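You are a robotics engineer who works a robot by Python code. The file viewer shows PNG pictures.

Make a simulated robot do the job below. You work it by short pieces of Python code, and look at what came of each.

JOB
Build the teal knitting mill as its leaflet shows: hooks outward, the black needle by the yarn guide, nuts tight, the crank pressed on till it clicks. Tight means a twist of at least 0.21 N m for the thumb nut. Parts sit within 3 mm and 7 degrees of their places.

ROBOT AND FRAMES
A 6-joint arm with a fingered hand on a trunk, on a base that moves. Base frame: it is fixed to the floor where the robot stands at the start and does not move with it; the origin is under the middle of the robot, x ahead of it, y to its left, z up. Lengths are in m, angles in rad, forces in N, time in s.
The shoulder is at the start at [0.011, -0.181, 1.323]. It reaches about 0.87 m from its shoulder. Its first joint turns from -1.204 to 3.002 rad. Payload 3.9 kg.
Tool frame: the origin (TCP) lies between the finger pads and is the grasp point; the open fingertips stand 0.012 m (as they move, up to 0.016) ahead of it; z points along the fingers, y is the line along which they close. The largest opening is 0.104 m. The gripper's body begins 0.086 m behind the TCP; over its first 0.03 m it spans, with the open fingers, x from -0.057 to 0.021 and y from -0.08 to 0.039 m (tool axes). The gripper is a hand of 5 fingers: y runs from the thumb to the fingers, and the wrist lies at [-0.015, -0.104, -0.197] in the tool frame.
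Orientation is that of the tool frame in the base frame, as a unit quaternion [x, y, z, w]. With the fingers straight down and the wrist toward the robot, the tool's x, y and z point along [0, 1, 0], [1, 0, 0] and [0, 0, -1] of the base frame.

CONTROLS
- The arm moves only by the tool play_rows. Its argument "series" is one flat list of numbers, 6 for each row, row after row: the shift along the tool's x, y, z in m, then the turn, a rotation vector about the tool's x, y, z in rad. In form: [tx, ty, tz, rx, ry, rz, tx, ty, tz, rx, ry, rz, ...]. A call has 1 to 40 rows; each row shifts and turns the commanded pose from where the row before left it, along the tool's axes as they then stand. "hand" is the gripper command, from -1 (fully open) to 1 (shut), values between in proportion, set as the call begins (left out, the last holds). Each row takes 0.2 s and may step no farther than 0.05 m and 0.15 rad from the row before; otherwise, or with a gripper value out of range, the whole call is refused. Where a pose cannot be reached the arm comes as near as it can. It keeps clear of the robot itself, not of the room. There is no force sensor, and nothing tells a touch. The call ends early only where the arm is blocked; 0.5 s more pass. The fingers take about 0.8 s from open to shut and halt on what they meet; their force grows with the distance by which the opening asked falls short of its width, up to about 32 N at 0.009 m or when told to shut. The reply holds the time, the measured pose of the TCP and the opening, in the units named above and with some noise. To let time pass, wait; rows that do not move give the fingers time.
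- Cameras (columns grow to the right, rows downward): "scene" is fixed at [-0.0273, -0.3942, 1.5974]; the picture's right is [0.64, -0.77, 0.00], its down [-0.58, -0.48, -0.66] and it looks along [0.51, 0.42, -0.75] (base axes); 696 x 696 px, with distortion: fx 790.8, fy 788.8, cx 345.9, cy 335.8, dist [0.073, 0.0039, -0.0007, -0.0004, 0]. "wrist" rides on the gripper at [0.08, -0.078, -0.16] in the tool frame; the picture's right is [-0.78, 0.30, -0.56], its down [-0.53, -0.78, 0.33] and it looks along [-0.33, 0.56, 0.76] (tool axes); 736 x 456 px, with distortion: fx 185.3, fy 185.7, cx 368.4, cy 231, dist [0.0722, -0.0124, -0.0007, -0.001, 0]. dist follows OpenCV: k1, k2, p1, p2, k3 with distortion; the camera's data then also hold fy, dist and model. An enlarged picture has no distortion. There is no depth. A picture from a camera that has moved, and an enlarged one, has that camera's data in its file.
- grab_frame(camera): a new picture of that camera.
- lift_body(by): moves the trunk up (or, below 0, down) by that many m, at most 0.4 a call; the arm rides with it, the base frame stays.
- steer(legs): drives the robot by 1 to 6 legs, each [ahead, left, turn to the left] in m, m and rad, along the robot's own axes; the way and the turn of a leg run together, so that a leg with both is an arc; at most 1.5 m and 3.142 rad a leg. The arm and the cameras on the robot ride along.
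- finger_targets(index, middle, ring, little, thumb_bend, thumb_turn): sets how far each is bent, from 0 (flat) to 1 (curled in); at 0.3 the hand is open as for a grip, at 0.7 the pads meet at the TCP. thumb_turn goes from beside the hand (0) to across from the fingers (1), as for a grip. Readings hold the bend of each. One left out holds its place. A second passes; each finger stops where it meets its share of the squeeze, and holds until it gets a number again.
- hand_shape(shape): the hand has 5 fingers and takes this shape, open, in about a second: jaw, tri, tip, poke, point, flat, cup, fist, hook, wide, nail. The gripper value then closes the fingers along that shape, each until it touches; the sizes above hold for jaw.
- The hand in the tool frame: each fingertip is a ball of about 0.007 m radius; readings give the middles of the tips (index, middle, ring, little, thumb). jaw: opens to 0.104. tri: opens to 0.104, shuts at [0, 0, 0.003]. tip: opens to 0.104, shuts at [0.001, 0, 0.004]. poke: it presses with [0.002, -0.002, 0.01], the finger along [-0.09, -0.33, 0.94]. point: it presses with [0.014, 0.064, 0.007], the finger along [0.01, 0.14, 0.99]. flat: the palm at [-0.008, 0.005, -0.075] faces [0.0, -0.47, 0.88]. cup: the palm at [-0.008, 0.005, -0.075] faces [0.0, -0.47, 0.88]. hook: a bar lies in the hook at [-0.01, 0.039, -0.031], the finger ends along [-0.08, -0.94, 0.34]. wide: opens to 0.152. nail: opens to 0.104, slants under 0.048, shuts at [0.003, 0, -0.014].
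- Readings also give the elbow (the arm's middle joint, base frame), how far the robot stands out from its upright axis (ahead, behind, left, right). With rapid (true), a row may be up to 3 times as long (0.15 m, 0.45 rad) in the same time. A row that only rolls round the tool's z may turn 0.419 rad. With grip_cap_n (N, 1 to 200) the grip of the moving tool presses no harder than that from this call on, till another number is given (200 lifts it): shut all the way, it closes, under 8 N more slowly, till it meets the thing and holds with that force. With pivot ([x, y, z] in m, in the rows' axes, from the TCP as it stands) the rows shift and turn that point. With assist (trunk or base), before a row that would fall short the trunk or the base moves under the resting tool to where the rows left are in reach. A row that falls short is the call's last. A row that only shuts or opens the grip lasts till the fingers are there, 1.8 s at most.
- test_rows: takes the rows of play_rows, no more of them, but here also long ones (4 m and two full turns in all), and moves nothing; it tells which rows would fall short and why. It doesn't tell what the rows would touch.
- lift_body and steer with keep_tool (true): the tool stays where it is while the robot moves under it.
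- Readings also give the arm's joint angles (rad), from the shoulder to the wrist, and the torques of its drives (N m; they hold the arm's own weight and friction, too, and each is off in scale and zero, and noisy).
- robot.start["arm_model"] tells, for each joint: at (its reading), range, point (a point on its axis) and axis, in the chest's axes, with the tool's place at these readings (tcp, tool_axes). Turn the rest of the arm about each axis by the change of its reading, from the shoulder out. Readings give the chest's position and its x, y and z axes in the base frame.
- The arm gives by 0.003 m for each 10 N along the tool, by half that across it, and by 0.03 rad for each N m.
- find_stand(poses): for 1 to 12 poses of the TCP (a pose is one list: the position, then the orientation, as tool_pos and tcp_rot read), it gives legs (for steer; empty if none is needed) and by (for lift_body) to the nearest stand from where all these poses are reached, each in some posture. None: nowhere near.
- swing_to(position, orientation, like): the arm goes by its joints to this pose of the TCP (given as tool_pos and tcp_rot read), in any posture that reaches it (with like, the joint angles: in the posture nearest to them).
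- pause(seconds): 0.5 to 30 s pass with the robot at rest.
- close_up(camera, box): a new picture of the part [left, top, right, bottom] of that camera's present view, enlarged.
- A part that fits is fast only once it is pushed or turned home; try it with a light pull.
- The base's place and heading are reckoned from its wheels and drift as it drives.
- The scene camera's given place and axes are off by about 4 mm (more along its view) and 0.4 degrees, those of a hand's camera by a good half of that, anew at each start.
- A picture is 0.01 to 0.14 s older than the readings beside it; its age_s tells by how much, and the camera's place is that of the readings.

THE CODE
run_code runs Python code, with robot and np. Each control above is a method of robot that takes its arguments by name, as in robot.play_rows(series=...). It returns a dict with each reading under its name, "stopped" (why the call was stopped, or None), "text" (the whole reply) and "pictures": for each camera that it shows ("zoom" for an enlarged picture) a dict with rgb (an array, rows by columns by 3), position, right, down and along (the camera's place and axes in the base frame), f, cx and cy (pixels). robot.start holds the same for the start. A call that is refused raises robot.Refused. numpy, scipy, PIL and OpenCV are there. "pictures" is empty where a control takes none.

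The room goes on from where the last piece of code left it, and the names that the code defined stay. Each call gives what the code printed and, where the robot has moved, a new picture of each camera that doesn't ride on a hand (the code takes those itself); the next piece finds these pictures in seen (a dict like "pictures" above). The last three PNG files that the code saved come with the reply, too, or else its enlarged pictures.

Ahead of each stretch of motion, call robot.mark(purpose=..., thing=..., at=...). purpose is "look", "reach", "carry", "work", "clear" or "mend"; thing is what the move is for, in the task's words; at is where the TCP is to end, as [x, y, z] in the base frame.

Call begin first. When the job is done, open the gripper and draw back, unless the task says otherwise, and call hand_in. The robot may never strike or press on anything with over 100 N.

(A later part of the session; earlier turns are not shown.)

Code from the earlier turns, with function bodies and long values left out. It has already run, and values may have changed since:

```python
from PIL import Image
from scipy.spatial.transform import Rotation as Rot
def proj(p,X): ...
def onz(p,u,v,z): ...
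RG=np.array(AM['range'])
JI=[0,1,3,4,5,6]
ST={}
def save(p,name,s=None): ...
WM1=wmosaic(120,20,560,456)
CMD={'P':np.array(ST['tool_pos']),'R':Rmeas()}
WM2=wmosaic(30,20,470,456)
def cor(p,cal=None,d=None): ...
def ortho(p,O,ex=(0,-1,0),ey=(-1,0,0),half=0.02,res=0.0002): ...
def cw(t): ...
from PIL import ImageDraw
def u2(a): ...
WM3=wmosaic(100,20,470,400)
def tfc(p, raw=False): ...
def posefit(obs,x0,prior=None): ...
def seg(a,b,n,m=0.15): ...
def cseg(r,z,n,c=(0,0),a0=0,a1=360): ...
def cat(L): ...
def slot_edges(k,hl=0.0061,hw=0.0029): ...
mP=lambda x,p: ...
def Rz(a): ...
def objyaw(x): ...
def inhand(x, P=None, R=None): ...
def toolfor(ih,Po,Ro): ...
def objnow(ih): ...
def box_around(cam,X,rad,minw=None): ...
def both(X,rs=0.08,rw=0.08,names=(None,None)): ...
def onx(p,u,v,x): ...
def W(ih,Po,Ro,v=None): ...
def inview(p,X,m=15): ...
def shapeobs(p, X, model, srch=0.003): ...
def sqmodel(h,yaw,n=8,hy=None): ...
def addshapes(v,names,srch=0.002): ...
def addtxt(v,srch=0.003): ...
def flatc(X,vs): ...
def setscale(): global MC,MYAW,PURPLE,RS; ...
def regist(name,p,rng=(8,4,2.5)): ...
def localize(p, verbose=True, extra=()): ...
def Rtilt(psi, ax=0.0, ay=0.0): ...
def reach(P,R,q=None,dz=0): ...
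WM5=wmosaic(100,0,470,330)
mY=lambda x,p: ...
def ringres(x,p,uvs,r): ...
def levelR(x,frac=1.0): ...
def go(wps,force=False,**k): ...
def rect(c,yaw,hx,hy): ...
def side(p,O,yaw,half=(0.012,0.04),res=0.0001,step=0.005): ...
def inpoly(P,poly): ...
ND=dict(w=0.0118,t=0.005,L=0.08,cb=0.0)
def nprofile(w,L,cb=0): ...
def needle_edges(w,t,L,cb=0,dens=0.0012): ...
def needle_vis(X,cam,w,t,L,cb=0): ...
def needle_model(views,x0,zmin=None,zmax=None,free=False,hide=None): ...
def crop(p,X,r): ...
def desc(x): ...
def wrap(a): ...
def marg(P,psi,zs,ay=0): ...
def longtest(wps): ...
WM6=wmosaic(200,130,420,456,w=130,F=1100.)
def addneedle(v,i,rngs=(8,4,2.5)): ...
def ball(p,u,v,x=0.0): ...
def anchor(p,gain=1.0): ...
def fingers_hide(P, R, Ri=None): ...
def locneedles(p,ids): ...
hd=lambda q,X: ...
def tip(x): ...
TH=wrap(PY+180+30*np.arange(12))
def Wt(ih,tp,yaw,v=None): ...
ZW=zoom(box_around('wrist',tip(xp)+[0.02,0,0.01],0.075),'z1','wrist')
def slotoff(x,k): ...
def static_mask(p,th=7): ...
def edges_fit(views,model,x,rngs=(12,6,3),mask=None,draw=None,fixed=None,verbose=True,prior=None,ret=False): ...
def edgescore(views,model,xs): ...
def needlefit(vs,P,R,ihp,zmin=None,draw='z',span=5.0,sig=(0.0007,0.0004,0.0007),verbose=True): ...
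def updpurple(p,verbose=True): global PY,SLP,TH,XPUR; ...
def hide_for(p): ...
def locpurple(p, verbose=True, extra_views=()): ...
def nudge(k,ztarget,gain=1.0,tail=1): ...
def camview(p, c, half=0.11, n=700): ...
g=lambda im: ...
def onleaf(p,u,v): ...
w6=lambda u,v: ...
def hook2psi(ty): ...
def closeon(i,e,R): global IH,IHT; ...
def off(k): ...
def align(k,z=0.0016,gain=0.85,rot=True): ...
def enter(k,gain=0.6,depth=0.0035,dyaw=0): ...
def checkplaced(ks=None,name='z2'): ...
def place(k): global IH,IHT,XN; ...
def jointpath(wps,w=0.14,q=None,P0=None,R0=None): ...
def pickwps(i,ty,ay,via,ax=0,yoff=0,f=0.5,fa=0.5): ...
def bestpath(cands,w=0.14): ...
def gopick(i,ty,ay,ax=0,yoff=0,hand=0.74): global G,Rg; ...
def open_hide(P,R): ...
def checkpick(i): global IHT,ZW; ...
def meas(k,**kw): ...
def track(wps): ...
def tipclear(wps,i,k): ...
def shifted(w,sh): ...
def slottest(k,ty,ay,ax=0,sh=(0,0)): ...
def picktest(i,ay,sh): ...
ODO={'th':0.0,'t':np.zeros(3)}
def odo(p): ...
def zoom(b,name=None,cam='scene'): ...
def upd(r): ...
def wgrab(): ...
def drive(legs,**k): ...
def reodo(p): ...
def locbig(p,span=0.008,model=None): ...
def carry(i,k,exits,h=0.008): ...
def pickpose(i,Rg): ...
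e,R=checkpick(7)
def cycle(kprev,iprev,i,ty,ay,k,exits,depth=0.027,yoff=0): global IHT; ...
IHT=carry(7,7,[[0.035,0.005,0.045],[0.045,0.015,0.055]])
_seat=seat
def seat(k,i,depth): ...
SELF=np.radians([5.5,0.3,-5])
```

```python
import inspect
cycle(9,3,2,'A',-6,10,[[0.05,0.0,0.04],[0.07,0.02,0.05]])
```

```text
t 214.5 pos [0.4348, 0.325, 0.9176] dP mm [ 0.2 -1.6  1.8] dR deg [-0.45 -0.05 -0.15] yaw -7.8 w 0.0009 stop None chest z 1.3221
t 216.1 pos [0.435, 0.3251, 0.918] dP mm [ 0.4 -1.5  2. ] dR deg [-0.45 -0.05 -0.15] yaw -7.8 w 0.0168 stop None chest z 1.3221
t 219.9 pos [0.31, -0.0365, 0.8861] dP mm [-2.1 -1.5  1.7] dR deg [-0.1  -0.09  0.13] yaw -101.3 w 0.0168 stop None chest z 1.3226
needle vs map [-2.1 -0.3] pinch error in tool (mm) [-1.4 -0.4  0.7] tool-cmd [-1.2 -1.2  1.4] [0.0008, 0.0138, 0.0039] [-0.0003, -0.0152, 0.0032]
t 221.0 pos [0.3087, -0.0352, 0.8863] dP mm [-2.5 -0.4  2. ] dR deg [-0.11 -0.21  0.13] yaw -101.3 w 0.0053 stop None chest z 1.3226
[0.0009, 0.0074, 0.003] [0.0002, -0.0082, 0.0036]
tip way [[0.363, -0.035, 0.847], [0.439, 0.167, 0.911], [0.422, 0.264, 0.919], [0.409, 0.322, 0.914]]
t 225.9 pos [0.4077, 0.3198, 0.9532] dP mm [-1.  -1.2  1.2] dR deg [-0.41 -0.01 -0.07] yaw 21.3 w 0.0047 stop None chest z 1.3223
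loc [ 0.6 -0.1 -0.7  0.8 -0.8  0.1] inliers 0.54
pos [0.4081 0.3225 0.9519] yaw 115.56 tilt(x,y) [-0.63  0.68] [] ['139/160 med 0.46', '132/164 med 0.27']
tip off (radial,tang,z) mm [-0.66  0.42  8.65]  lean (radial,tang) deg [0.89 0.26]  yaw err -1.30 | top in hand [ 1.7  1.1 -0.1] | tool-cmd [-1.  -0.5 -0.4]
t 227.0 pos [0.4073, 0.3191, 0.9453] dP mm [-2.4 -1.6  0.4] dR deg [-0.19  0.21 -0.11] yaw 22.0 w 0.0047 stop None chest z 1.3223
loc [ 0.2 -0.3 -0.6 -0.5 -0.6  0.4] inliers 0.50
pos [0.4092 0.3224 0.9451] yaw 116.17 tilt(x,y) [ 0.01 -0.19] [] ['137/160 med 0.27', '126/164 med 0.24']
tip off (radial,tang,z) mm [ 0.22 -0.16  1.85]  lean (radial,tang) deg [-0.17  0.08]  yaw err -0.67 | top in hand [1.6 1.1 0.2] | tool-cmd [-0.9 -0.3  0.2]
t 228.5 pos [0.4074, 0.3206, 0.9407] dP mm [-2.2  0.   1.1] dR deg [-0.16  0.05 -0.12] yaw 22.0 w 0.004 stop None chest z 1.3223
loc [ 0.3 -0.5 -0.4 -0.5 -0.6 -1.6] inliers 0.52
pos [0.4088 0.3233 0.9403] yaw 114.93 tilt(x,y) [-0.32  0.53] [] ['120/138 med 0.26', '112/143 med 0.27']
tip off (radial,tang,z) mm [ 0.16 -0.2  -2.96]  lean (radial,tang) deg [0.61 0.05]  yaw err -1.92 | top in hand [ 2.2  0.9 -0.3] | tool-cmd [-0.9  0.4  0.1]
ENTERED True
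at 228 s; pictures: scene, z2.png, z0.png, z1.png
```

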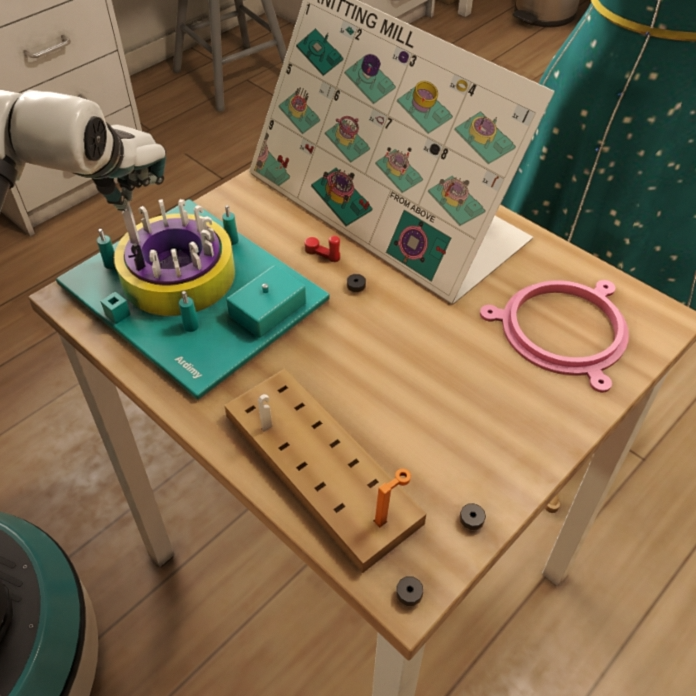

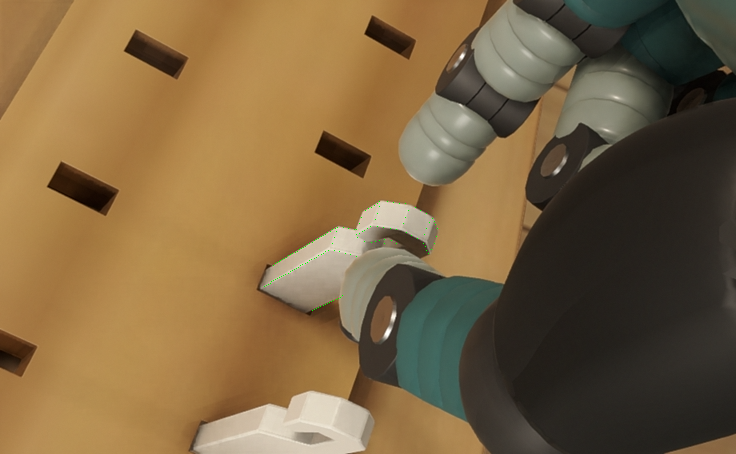

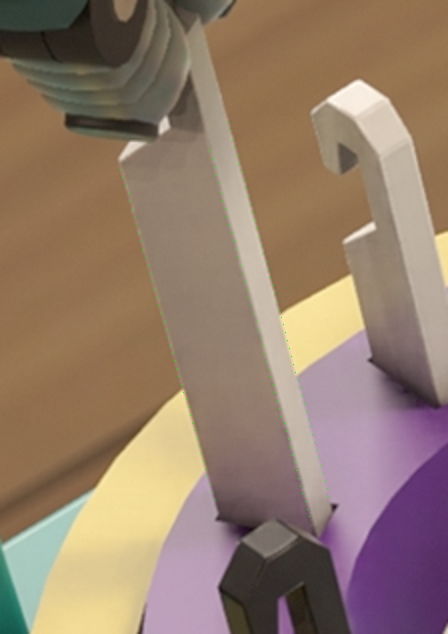

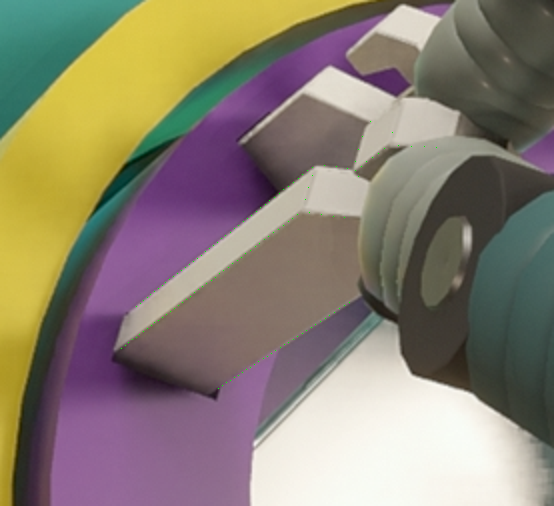

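```python
cycle(10,2,1,'A',-7,11,[[0.05,0.0,0.04],[0.07,0.02,0.05]])
```

```text
t 229.7 pos [0.4074, 0.318, 0.9175] dP mm [-2.5 -1.9  2. ] dR deg [-0.19  0.21 -0.11] yaw 22.0 w 0.004 stop None chest z 1.3223
t 231.5 pos [0.4073, 0.3179, 0.9177] dP mm [-2.6 -2.   2. ] dR deg [-0.16  0.05 -0.12] yaw 22.0 w 0.016 stop None chest z 1.3223
t 236.1 pos [0.3179, -0.004, 0.8863] dP mm [-0.9 -2.4  1.9] dR deg [-0.11 -0.13 -0.11] yaw -101.5 w 0.0161 stop None chest z 1.3209
needle vs map [-0.3  0.7] pinch error in tool (mm) [-1.3 -1.1 -0.1] tool-cmd [ 0.5 -0.9  0.6] [0.0008, 0.0141, 0.004] [0.0005, -0.0156, 0.0029]
t 237.9 pos [0.3166, -0.004, 0.8881] dP mm [-1.3 -2.6  3.8] dR deg [-0.23 -0.12 -0.01] yaw -101.4 w 0.0044 stop None chest z 1.3209
[0.0008, 0.0056, 0.0033] [0.0005, -0.0087, 0.0025]
tip way [[0.37, -0.002, 0.847], [0.439, 0.167, 0.911], [0.411, 0.249, 0.919], [0.389, 0.304, 0.914]]
t 243.5 pos [0.3887, 0.3032, 0.9506] dP mm [-0.7  0.1 -0.6] dR deg [-0.15 -0.24  0.06] yaw 51.2 w 0.0038 stop None chest z 1.3225
loc [-0.7  0.1 -0.9  0.8  2.4 -0.2] inliers 0.58
pos [0.3896 0.3055 0.949 ] yaw 141.88 tilt(x,y) [0.64 1.91] [] ['101/160 med 0.24', '119/160 med 0.02']
tip off (radial,tang,z) mm [-0.53  1.45  5.74]  lean (radial,tang) deg [ 0.51 -1.95]  yaw err -4.94 | top in hand [0.7 1.  1. ] | tool-cmd [ 0.1  1.  -1.3]
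t 244.4 pos [0.3861, 0.3012, 0.9483] dP mm [-2.8 -0.5  1.3] dR deg [-0.33  0.09 -0.19] yaw 53.8 w 0.0038 stop None chest z 1.3225
loc [ 0.7 -0.2 -0.8 -0.  -0.  -1. ] inliers 0.52
pos [0.3881 0.3029 0.9455] yaw 144.19 tilt(x,y) [0.58 0.29] [] ['71/158 med 0.41', '126/160 med 0.23']
tip off (radial,tang,z) mm [0.43 2.51 2.21]  lean (radial,tang) deg [-0.33 -0.56]  yaw err -2.62 | top in hand [0.5 0.9 1.4] | tool-cmd [-0.9 -0.  -0.2]
t 244.9 pos [0.3865, 0.301, 0.9478] dP mm [-3.5 -1.9  1.8] dR deg [-0.33  0.09 -0.19] yaw 53.8 w 0.0038 stop None chest z 1.3224
loc [ 0.1 -0.3 -0.3 -0.7 -0.   0.9] inliers 0.54
pos [0.3882 0.3029 0.9448] yaw 144.38 tilt(x,y) [0.55 0.23] [] ['68/155 med 0.44', '117/160 med 0.01']
tip off (radial,tang,z) mm [0.36 2.37 1.47]  lean (radial,tang) deg [-0.34 -0.49]  yaw err -2.43 | top in hand [0.9 0.5 0.5] | tool-cmd [-1.4 -1.  -0.9]
t 245.6 pos [0.3888, 0.3041, 0.9461] dP mm [-2.3  0.   0.4] dR deg [-0.33  0.09 -0.19] yaw 53.8 w 0.0038 stop None chest z 1.3225
loc [ 0.9 -1.3 -0.7 -2.6 -0.1 -1.4] inliers 0.58
pos [0.3899 0.3054 0.9439] yaw 143.61 tilt(x,y) [0.29 0.16] [] ['89/156 med 0.23', '121/160 med 0.24']
tip off (radial,tang,z) mm [ 0.02 -0.88  0.61]  lean (radial,tang) deg [-0.16 -0.3 ]  yaw err -3.21 | top in hand [0.7 0.6 0.9] | tool-cmd [-1.   0.2 -1.1]
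t 246.8 pos [0.3885, 0.3014, 0.9429] dP mm [-2.3 -2.2  1.3] dR deg [-0.33  0.09 -0.19] yaw 53.8 w 0.0038 stop None chest z 1.3225
loc [ 1.  -0.4 -1.1 -0.4 -0.4 -1.5] inliers 0.56
pos [0.3896 0.3041 0.9406] yaw 145.11 tilt(x,y) [ 0.08 -0.05] [] ['65/136 med 0.38', '104/134 med 0.01']
tip off (radial,tang,z) mm [-0.48 -0.07 -2.75]  lean (radial,tang) deg [-0.09 -0.  ]  yaw err -1.71 | top in hand [0.5 0.4 1. ] | tool-cmd [-1.  -0.3 -0.2]
ENTERED True
at 247 s; pictures: scene, z2.png, z0.png, z1.png
```

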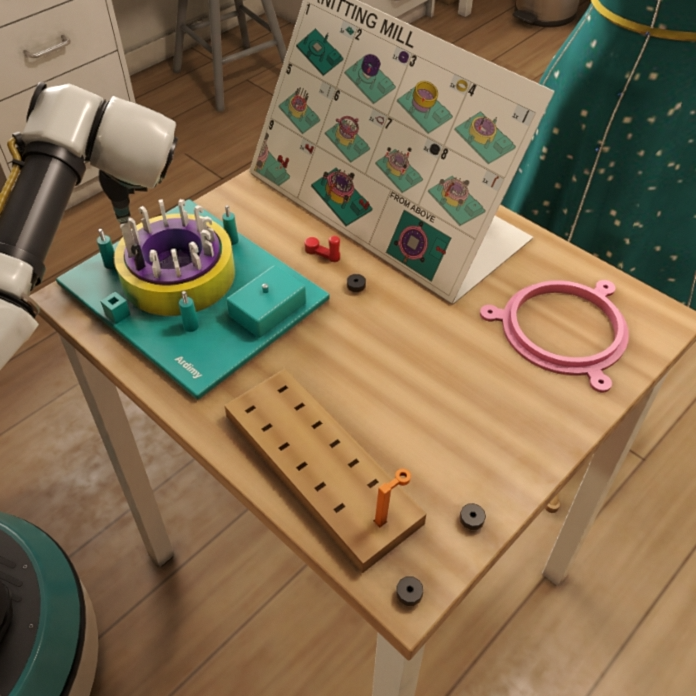

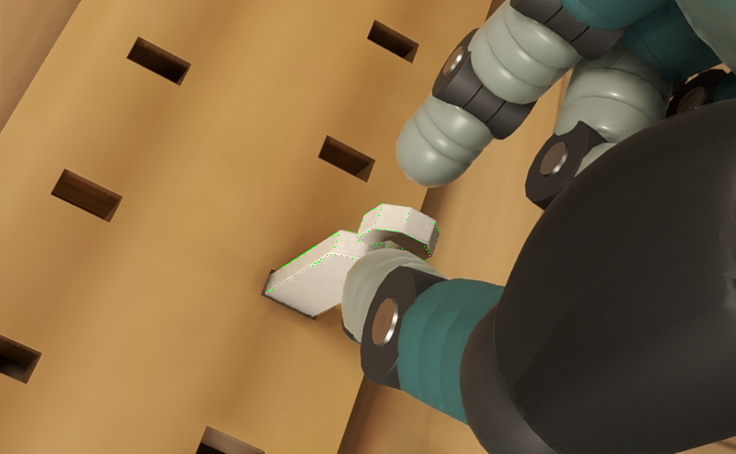

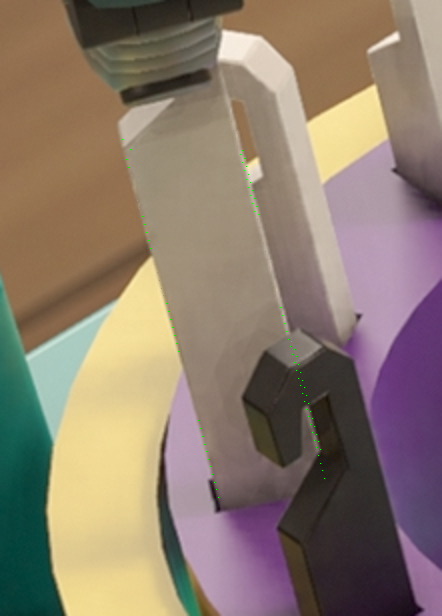

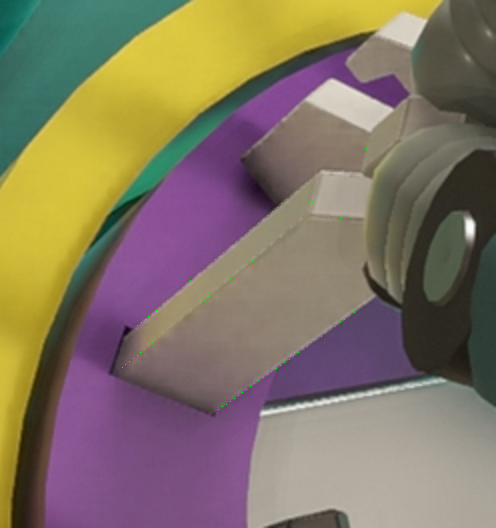

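```python
seat(11,1,0.027)
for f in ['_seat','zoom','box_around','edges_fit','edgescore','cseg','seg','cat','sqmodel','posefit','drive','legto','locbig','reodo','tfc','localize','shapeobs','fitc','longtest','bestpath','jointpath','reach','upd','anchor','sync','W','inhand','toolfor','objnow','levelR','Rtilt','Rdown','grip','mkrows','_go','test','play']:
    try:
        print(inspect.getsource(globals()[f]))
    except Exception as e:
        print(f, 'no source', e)
```

```text
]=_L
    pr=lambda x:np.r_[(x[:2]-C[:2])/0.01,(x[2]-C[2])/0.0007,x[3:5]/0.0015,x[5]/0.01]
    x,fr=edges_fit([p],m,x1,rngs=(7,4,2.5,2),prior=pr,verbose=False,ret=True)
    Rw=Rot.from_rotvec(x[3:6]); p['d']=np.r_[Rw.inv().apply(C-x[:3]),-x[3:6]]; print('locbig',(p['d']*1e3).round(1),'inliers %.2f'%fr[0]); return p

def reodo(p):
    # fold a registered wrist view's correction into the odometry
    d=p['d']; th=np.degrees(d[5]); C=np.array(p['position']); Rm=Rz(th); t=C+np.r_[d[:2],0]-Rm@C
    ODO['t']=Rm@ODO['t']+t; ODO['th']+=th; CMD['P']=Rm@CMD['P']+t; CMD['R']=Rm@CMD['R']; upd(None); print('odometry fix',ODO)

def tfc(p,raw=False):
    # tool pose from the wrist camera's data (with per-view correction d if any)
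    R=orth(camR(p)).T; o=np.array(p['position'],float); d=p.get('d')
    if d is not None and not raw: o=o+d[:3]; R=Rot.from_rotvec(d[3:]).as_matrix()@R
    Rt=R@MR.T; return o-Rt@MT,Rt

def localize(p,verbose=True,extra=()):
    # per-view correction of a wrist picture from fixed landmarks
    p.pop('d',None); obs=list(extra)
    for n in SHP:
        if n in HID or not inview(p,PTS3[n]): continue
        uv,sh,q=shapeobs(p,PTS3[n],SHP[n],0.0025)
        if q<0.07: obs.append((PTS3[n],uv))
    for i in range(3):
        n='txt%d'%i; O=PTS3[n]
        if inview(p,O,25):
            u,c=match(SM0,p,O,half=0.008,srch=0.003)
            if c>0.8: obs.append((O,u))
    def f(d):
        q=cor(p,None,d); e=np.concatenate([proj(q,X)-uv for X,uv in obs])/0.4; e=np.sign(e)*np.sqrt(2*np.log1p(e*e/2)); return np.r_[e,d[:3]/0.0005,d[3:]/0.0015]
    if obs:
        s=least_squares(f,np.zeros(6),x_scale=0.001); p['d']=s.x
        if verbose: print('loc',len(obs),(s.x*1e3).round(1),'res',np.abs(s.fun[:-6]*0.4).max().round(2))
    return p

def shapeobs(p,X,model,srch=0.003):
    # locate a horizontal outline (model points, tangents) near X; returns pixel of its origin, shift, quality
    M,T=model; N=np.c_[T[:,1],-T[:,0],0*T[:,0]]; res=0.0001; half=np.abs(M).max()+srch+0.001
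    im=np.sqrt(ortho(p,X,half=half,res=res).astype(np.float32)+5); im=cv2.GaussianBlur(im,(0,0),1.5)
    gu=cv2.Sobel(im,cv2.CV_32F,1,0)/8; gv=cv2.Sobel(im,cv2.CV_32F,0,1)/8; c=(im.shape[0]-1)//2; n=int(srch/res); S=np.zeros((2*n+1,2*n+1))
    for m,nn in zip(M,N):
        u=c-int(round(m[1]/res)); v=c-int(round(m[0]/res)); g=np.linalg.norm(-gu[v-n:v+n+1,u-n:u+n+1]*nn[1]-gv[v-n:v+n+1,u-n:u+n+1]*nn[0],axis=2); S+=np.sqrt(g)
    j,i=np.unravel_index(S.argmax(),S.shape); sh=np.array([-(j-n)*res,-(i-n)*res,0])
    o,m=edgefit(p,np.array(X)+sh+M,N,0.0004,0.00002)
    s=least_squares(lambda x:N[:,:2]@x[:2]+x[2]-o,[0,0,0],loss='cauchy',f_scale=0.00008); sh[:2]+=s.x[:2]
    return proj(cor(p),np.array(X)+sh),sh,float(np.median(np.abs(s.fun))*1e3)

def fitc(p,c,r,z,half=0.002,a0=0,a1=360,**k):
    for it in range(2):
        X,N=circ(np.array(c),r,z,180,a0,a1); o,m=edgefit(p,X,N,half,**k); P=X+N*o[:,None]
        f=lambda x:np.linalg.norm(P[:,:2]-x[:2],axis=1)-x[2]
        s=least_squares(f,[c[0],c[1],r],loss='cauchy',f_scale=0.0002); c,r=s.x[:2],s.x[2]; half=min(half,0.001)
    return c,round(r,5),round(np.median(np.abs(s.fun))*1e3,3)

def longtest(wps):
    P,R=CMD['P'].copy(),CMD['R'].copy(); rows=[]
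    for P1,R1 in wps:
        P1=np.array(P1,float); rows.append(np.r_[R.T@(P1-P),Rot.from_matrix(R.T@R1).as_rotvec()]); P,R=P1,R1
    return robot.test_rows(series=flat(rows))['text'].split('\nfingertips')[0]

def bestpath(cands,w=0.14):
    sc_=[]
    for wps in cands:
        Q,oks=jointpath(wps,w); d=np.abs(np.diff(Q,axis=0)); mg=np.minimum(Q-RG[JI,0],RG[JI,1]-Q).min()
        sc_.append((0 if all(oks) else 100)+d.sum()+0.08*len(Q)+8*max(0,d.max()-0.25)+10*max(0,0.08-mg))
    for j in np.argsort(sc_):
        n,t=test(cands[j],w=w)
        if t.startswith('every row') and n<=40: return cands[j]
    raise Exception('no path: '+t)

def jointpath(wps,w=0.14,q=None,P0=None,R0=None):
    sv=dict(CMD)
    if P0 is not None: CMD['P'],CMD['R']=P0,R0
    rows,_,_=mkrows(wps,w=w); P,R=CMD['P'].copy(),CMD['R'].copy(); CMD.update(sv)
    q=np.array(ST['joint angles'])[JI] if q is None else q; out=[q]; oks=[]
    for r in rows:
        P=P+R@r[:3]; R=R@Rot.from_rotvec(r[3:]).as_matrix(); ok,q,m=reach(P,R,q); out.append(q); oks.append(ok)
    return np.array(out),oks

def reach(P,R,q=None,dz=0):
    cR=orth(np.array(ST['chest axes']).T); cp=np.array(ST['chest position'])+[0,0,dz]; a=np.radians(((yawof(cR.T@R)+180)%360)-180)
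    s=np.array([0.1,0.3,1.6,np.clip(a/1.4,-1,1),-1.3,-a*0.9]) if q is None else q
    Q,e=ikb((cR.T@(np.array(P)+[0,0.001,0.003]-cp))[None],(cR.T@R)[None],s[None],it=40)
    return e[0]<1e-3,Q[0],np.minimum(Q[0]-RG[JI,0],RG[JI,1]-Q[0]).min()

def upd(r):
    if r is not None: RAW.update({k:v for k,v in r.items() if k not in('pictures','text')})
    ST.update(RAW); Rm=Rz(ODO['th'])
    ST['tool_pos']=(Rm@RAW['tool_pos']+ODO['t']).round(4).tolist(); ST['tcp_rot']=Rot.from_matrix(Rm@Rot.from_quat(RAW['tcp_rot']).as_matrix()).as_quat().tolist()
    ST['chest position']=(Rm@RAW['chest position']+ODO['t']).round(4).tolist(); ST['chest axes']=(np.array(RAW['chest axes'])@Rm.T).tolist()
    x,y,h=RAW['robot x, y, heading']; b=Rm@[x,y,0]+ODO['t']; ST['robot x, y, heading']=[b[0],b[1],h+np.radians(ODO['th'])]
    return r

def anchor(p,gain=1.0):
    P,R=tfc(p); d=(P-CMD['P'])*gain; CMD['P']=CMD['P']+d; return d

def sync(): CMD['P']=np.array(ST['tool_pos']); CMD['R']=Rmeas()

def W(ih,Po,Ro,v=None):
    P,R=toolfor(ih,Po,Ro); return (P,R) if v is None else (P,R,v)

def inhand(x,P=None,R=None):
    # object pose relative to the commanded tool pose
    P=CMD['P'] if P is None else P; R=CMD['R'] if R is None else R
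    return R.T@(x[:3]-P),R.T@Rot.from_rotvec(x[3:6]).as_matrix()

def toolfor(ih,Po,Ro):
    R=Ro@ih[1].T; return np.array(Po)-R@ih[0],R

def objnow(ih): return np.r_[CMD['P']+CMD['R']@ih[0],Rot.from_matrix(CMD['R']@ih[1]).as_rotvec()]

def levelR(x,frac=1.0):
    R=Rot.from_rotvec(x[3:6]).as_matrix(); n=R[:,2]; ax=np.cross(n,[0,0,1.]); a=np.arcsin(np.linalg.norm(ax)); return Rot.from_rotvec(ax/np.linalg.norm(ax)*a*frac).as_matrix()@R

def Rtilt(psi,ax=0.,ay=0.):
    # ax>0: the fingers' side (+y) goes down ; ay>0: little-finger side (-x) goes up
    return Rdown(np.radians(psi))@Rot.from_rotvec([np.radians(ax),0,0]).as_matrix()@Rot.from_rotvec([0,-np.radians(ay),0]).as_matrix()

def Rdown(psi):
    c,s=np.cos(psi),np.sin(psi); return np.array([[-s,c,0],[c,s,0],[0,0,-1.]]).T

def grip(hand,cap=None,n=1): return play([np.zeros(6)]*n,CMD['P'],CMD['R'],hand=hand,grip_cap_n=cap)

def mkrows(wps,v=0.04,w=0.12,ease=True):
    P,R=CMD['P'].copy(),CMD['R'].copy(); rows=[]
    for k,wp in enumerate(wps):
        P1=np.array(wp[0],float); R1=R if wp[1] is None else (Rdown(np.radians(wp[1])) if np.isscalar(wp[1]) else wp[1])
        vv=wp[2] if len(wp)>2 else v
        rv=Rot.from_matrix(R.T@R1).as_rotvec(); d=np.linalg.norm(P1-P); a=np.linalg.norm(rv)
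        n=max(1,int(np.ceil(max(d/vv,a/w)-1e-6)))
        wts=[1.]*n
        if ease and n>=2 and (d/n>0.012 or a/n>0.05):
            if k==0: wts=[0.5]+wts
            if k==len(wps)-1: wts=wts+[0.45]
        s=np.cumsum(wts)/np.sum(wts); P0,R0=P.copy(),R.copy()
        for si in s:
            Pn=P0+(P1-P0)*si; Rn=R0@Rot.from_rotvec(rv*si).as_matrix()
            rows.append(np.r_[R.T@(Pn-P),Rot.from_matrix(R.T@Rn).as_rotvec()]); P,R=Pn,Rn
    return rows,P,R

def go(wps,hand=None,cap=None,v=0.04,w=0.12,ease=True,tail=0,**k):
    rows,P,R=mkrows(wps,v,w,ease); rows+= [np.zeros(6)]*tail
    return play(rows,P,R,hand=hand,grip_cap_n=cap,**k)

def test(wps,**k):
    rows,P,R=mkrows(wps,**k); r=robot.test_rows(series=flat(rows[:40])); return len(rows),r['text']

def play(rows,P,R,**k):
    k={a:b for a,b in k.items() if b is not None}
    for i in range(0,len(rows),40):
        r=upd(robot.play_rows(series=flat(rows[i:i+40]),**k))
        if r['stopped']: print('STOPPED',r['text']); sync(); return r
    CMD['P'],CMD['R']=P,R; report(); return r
at 250 s; pictures: scene
```

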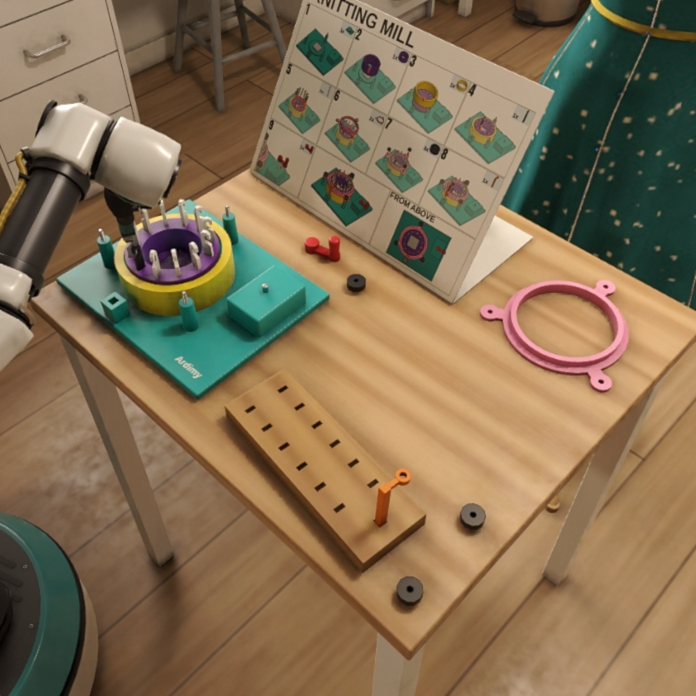

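```python
print(ST['tool_pos'],ST['gripper_width'],ST['robot x, y, heading'],ODO)
ZP=zoom([470,260,650,410],'z0')
Z6=zoom([315,105,385,175],'z1')
Z7=zoom([365,135,435,205],'z2')
```

```text
[0.3881, 0.3032, 0.9189] 0.0144 [np.float64(-0.11778881072967216), np.float64(0.48359184137463096), np.float64(0.2564281005681473)] {'th': np.float64(0.08182413527507496), 't': array([-0.001 ,  0.0014,  0.    ])}
at 250 s; pictures: z0.png, z1.png, z2.png
```

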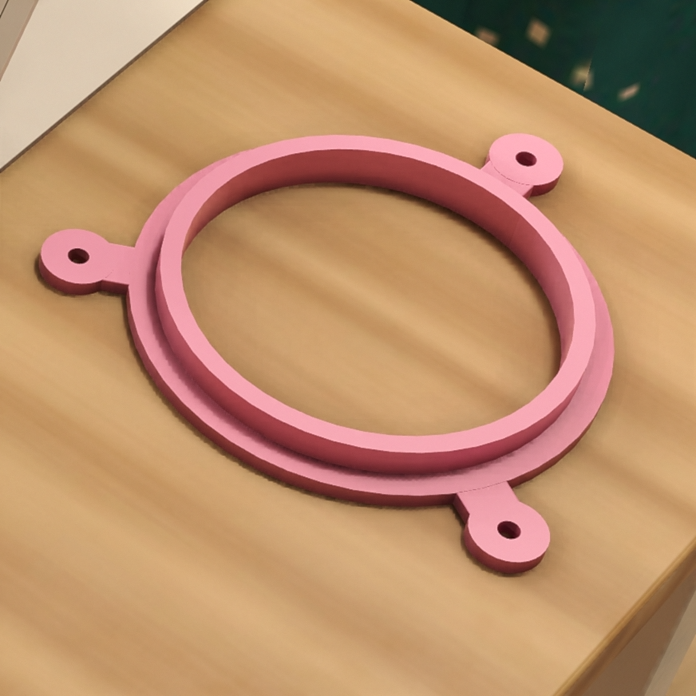

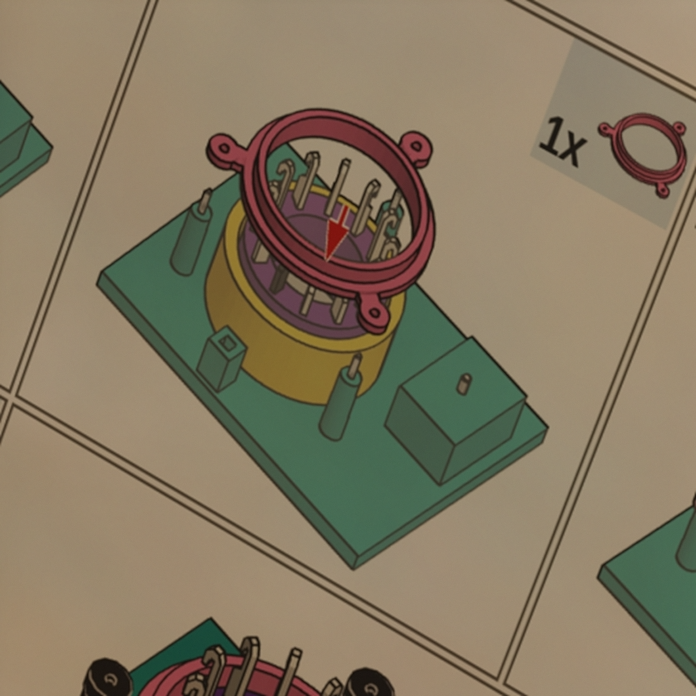

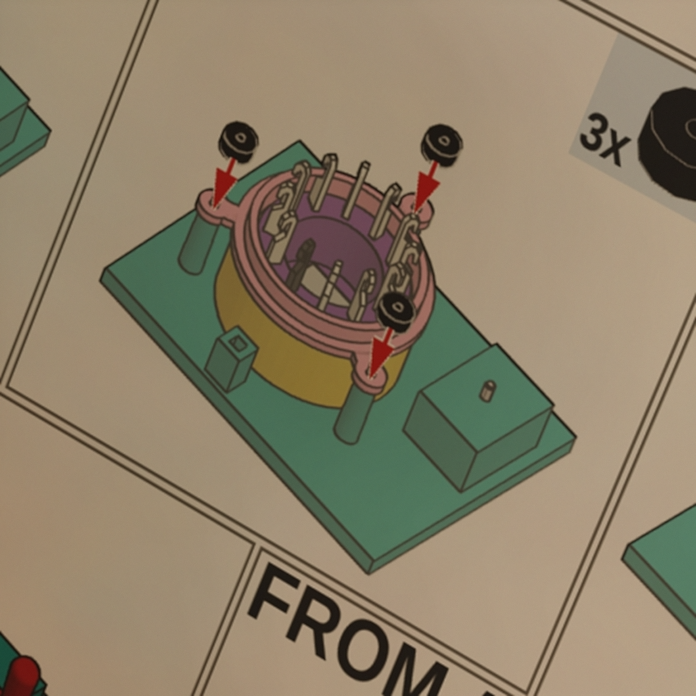

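```python
PK=[zoom(b,None) for b in ([472,270,588,386],[535,265,651,381],[525,300,641,416])]
save(PK[0],'z0');save(PK[1],'z1');save(PK[2],'z2')
q=cor(ZP)
for n,uv in dict(e1=(78,256),e2=(525,159),e3=(508,530)).items():
    print(n,[onz(q,*uv,z).round(4) for z in (0.805,0.807)])
```

```text
e1 [array([ 0.6626, -0.0956,  0.805 ]), array([ 0.6609, -0.0964,  0.807 ])]
e2 [array([ 0.8059, -0.1933,  0.805 ]), array([ 0.8038, -0.1939,  0.807 ])]
e3 [array([ 0.6496, -0.2686,  0.805 ]), array([ 0.6479, -0.2689,  0.807 ])]
at 250 s; pictures: z0.png, z1.png, z2.png
```

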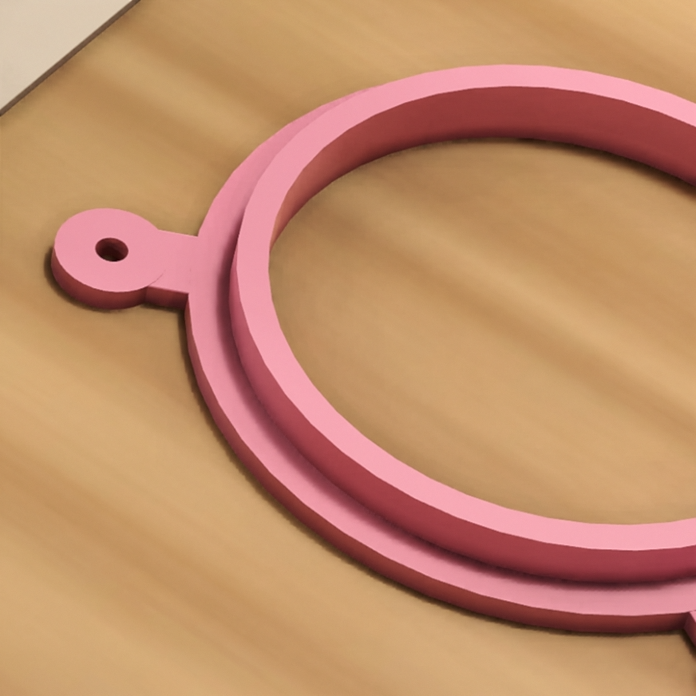

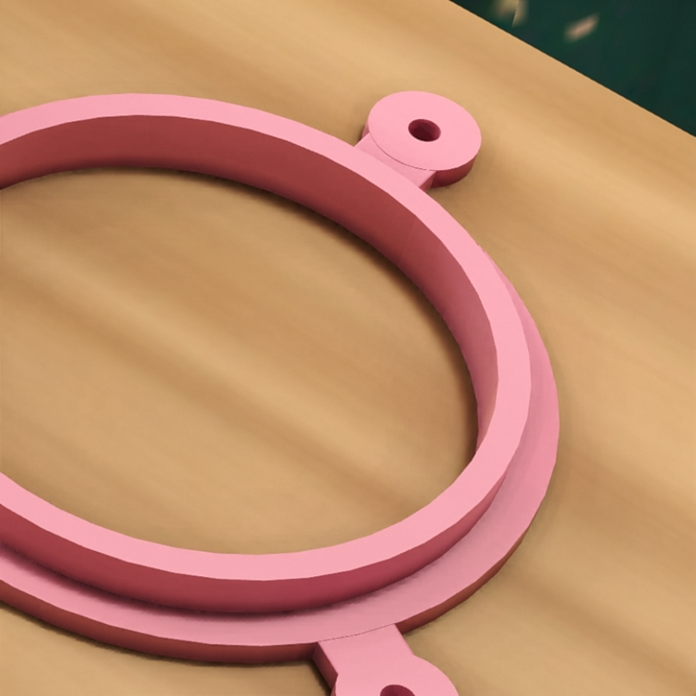

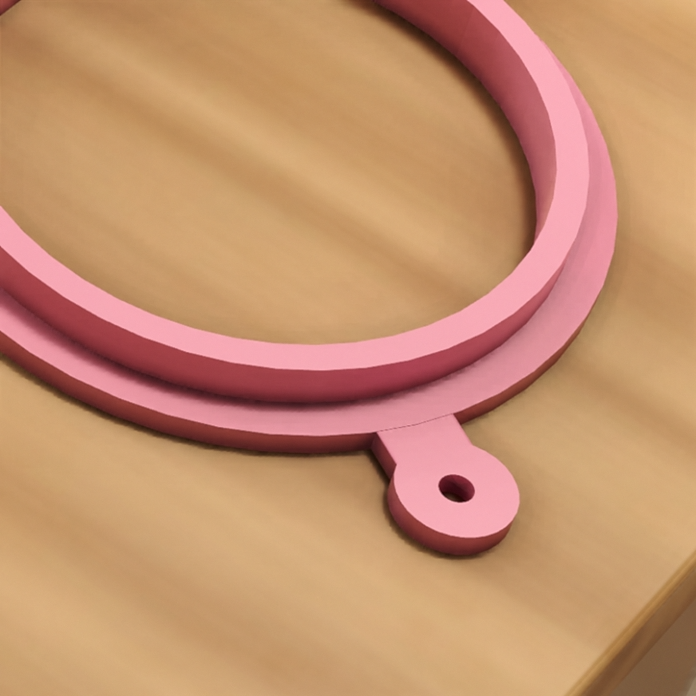

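```python
PD=np.array([0.0635,0.072,0.018,0.081,0.006,0.013,0.0037])
def pinkpts(d,c):
    # c: camera position in the ring's frame -> visible edge points (chosen once per fit)
    ri,ro,hr,rf,hf,re,rh=d; L=[cseg(ri,hr,120),cseg(ro,hr,120),cseg(rf,hf,120),cseg(ri,0,120),cseg(rf,0,120)]
    for a in (0,120,240):
        e=0.1*u2(a)[:2]; L+=[cseg(re,hf,24,e,a-135,a+135),cseg(rh,hf,16,e)]
    return cat(L)
def pinkvis(x,p,d=None,hide=None):
    d=PD if d is None else d; ri,ro,hr,rf,hf,re,rh=d; R=Rot.from_rotvec(x[3:6]).as_matrix(); q=cor(p); c=R.T@(q['position']-x[:3]); X,T=pinkpts(d,c)
    D=c-X; D/=np.linalg.norm(D,axis=1)[:,None]; s=np.arange(0.0012,0.06,0.0005); Q=X[:,None]+s[None,:,None]*D[:,None]; r=np.linalg.norm(Q[...,:2],axis=2); z=Q[...,2]; m=0.0004
    hid=(((r>ri-m)&(r<ro+m)&(z<hr-0.0001))|((r>ri+0.0001)&(r<rf-0.0001)&(z<hf-0.0001))).any(1)
    i=np.arange(len(X)); ang=np.degrees(np.arctan2(X[:,1],X[:,0])); near=np.abs((ang+60)%120-60)<12
    n=X[:,:2]/np.linalg.norm(X[:,:2],axis=1)[:,None]; f=(n*D[:,:2]).sum(1)/np.linalg.norm(D[:,:2],axis=1)
    hid|=((i//120==2)|(i//120==4))&near; hid|=(i//120==4)&(f<0.3); hid|=(i//120==3)&(f>-0.3)
    hid[(i//120==3)|(i//120==4)]=hid[(i//120==3)|(i//120==4)]|(not PBOT)
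    Xw=x[:3]+X@R.T
    if hide is not None: hid|=hide(q,Xw)
    uv=proj(q,Xw); H,Wd=p['rgb'].shape[:2]; hid|=(uv[:,0]<8)|(uv[:,0]>Wd-8)|(uv[:,1]<8)|(uv[:,1]>H-8)
    return ~hid
def pinkmodel(views,x0,hide=None):
    V={id(p['rgb']):pinkvis(x0,p,hide=hide) for p in views}
    def m(x,p):
        X,T=pinkpts(x[6:] if len(x)>6 else PD,None); v=V[id(p['rgb'])]; return X[v],T[v]
    return m
PBOT=True
e=np.array([[0.6626,-0.0956],[0.8059,-0.1933],[0.6496,-0.2686]]); c=e.mean(0); ya=np.degrees(np.arctan2(*(e[1]-c)[::-1])); print(c,ya)
x0=np.r_[c,0.799,0,0,np.radians(ya),PD]
m=pinkmodel(PK,x0)
x=edges_fit(PK,m,x0,rngs=(12,8,5,3,2),fixed=[3,4],draw='z'); print(x)
```

```text
[ 0.706  -0.1858] -4.275841112628954
pos [ 0.7047 -0.1864  0.7987] yaw -4.29 tilt(x,y) [ 0. -0.] [0.0659 0.0729 0.019  0.082  0.008  0.0131 0.0037] ['273/296 med 0.24', '294/315 med 0.24', '224/243 med 0.24']
[ 0.7047 -0.1864  0.7987  0.      0.     -0.0748  0.0659  0.0729  0.019   0.082   0.008   0.0131  0.0037]
at 250 s; pictures: z0.png, z1.png, z2.png
```

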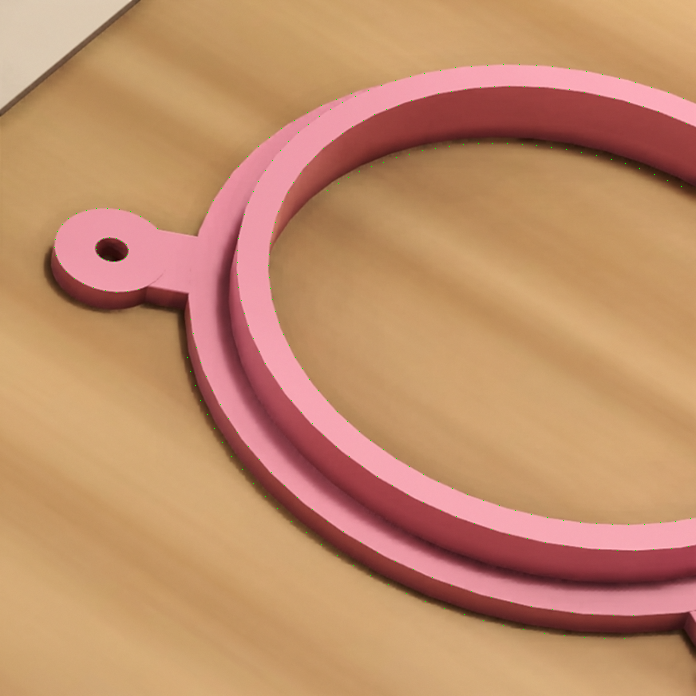

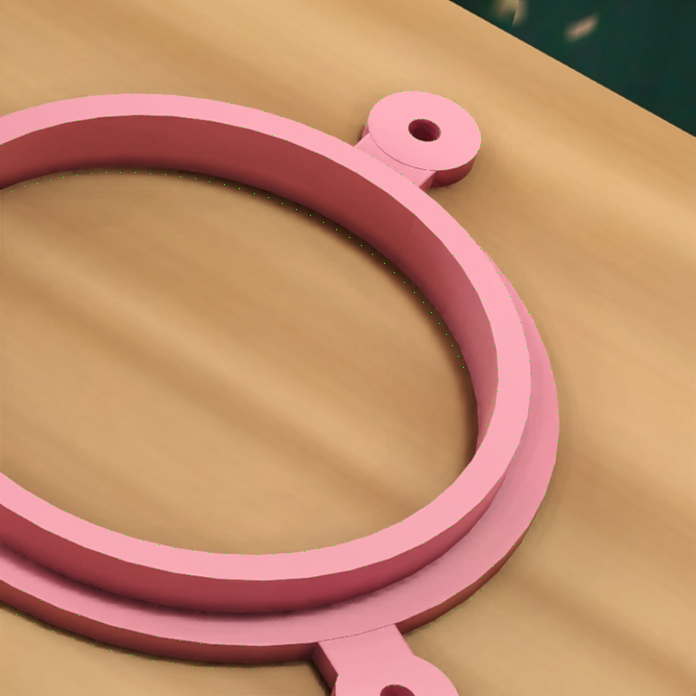

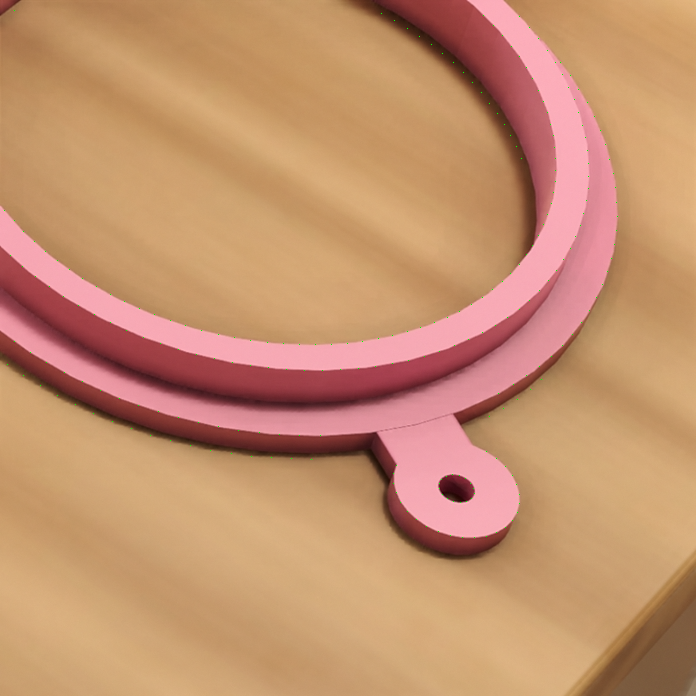

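```python
PD=np.array([0.0659,0.0729,0.0178,0.082,0.0068,0.0131,0.0037]); XPK=np.r_[0.7047,-0.1864,0.7999,0,0,-0.0748]; PBOT=False
print(ND,TH, ST['fingertips'])
Za=zoom(box_around('scene',CMD['P']+[0,0,0.0],0.05),'z0')
Zb=zoom(box_around('wrist',CMD['P'],0.06),'z1','wrist')
im=side(Za,CMD['P']+CMD['R']@[0,-0.028,-0.012],53.8-90,half=(0.03,0.04)); save((255*(im/255.)**0.6).astype(np.uint8),'z2')
```

```text
{'w': 0.0117, 't': 0.0049, 'L': 0.078, 'cb': 0.0012} [ 176.8272 -153.1728 -123.1728  -93.1728  -63.1728  -33.1728   -3.1728   26.8272   56.8272   86.8272  116.8272  146.8272] [[0.0004, 0.0137, 0.0027], [-0.0079, -0.0045, -0.0489], [-0.0249, -0.0073, -0.056], [-0.0374, -0.008, -0.0622], [-0.0002, -0.0156, 0.0025]]
at 250 s; pictures: z0.png, z1.png, z2.png
```

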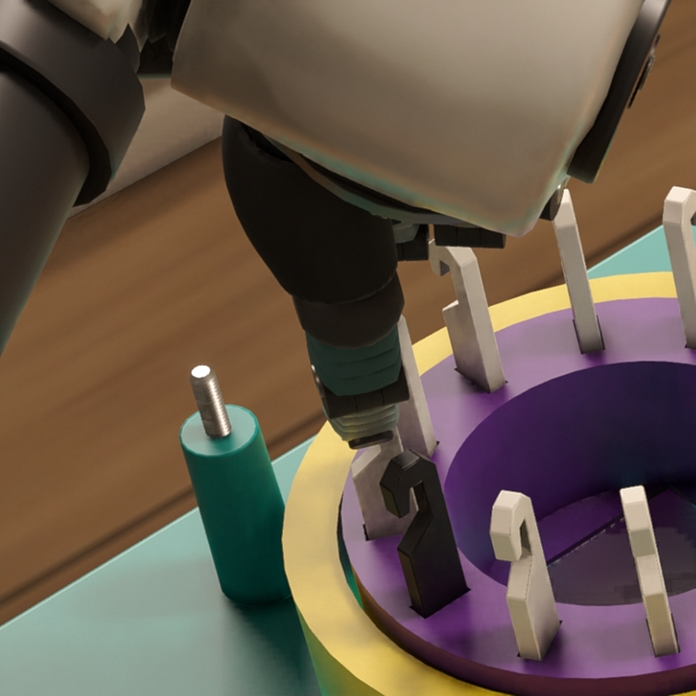

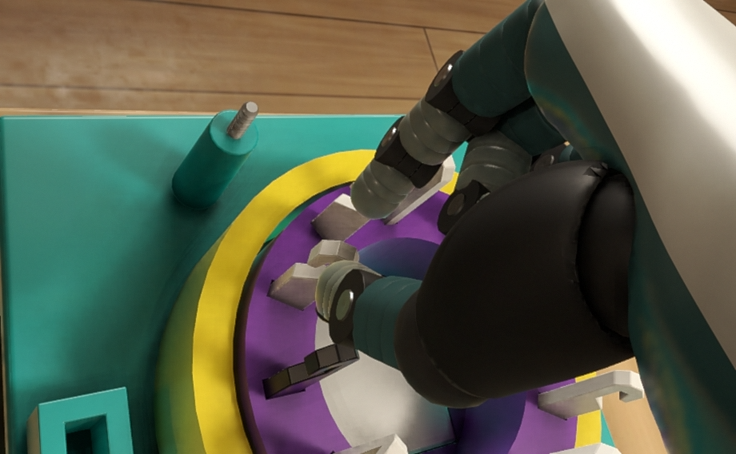

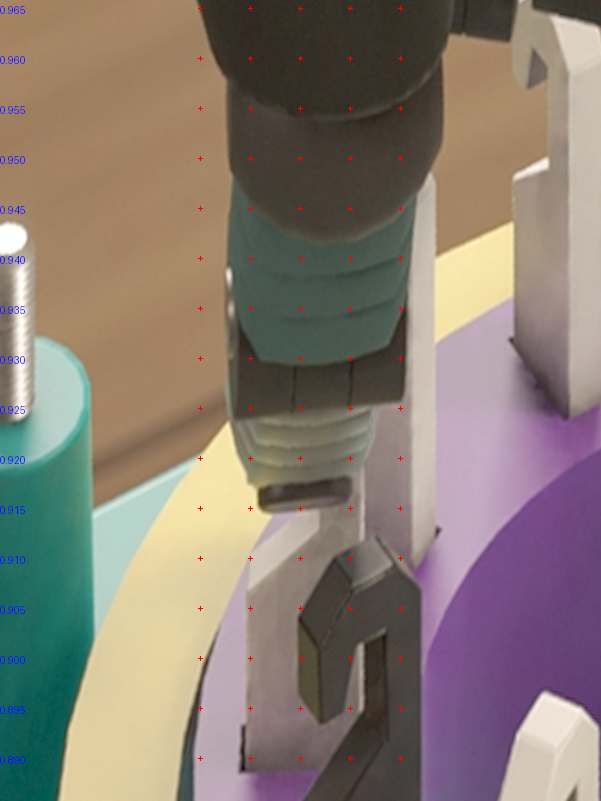

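```python
ZC=zoom([285,210,401,326],'z0'); ZA=zoom([415,460,531,576],'z1'); ZB=zoom([352,530,468,646],'z2')
print(ST['stands out'],ST['trunk travel left (down, up)'],ST['chest position'],np.round(ST['chest axes'],3),RG[JI],ST['joint angles'],ST['elbow'],SELF)
```

```text
[0.5, 0.293, 0.291, 0.467] [-0.425, 0.032] [-0.1448, 0.4714, 1.3225] [[ 0.967  0.256 -0.004]
 [-0.256  0.967  0.003]
 [ 0.005 -0.002  1.   ]] [[-1.1519  2.9671]
 [-0.4014  2.5656]
 [ 0.0349  2.5133]
 [-2.8623  2.8623]
 [-2.0071  2.0071]
 [-3.002   3.002 ]] [0.068, 0.689, 0.0, 1.836, 1.192, -1.223, -0.49] [0.04, 0.1186, 1.0715] [ 0.096   0.0052 -0.0873]
at 250 s; pictures: z0.png, z1.png, z2.png
```

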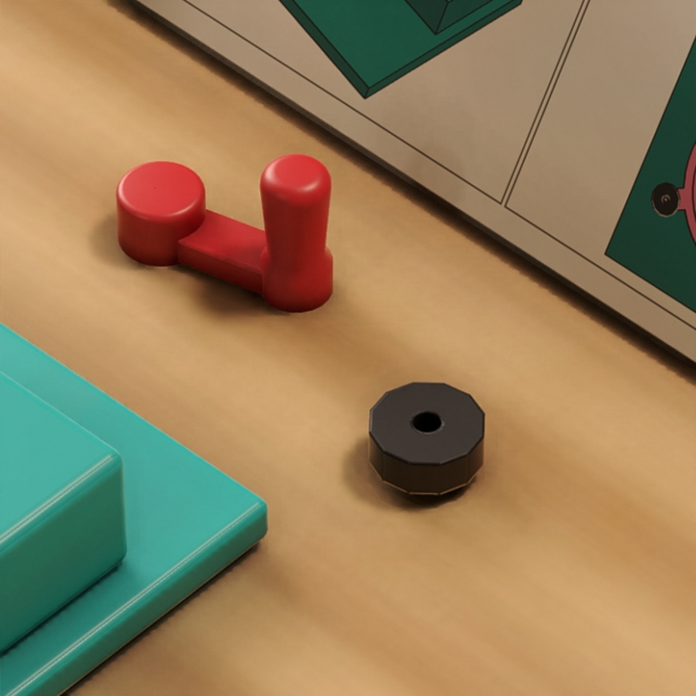

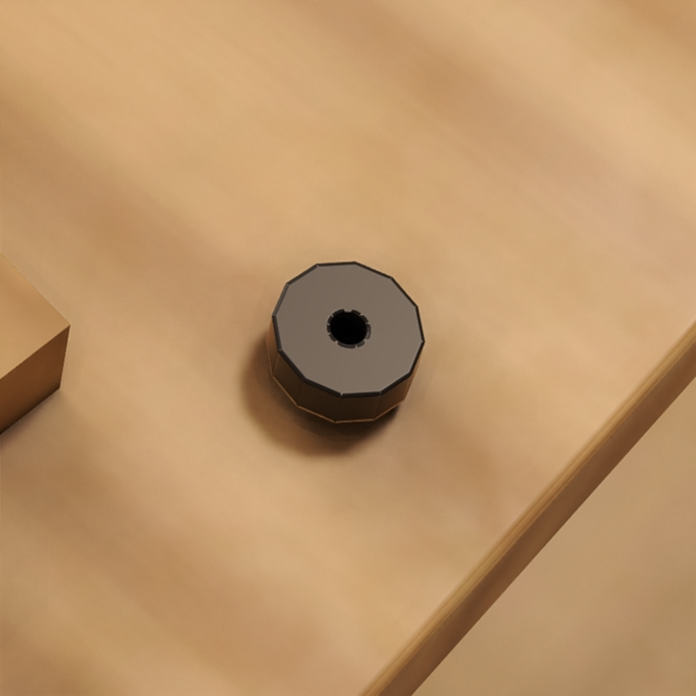

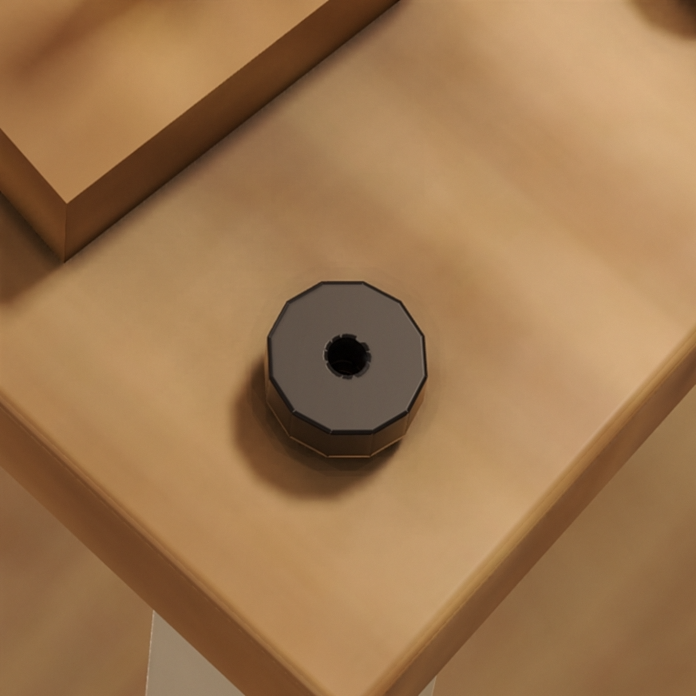

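```python
def gam(im,g=0.55): return (255*(im/255.)**g).astype(np.uint8)
NC=onz(cor(ZC),427,422,0.816); NA=onz(cor(ZA),348.5,328,0.816); NB=onz(cor(ZB),348,356,0.816); print(NA,NB,NC)
tiles=[]
for X in (NA,NB,NC):
    row=[]
    for n,p in [('ZS',{id(NA):ZA,id(NB):ZB,id(NC):ZC}[id(X)]),('WM1',WM1),('WM2',WM2),('WM3',WM3),('WM5',WM5),('WM6',WM6)]:
        q=cor(p); d=X-q['position']; 
        if d@q['along']<=0.02: continue
        uv=proj(q,X); H,Wd=p['rgb'].shape[:2]
        if 0<uv[0]<Wd and 0<uv[1]<H:
            yaw=np.degrees(np.arctan2(d[1],d[0])); dn=d/np.linalg.norm(d); ex=u2(yaw-90); ey=np.cross(dn,ex)
            im=gam(ortho(p,X-[0,0,0.006],ex,ey,0.022,0.00015)); I=Image.fromarray(im); ImageDraw.Draw(I).text((3,3),'%s el %.0f d %.2f'%(n,np.degrees(np.arcsin(-dn[2])),np.linalg.norm(d)),fill=(0,0,255)); row.append(np.array(I))
    tiles.append(row); print(len(row))
n=max(len(r) for r in tiles); save(np.vstack([np.hstack(r+[0*r[0]]*(n-len(r))) for r in tiles]),'z0')
```

```text
[ 0.3841 -0.2506  0.816 ] [ 0.2722 -0.2477  0.816 ] [0.5838 0.0762 0.816 ]
5
3
4
at 250 s; pictures: z0.png
```

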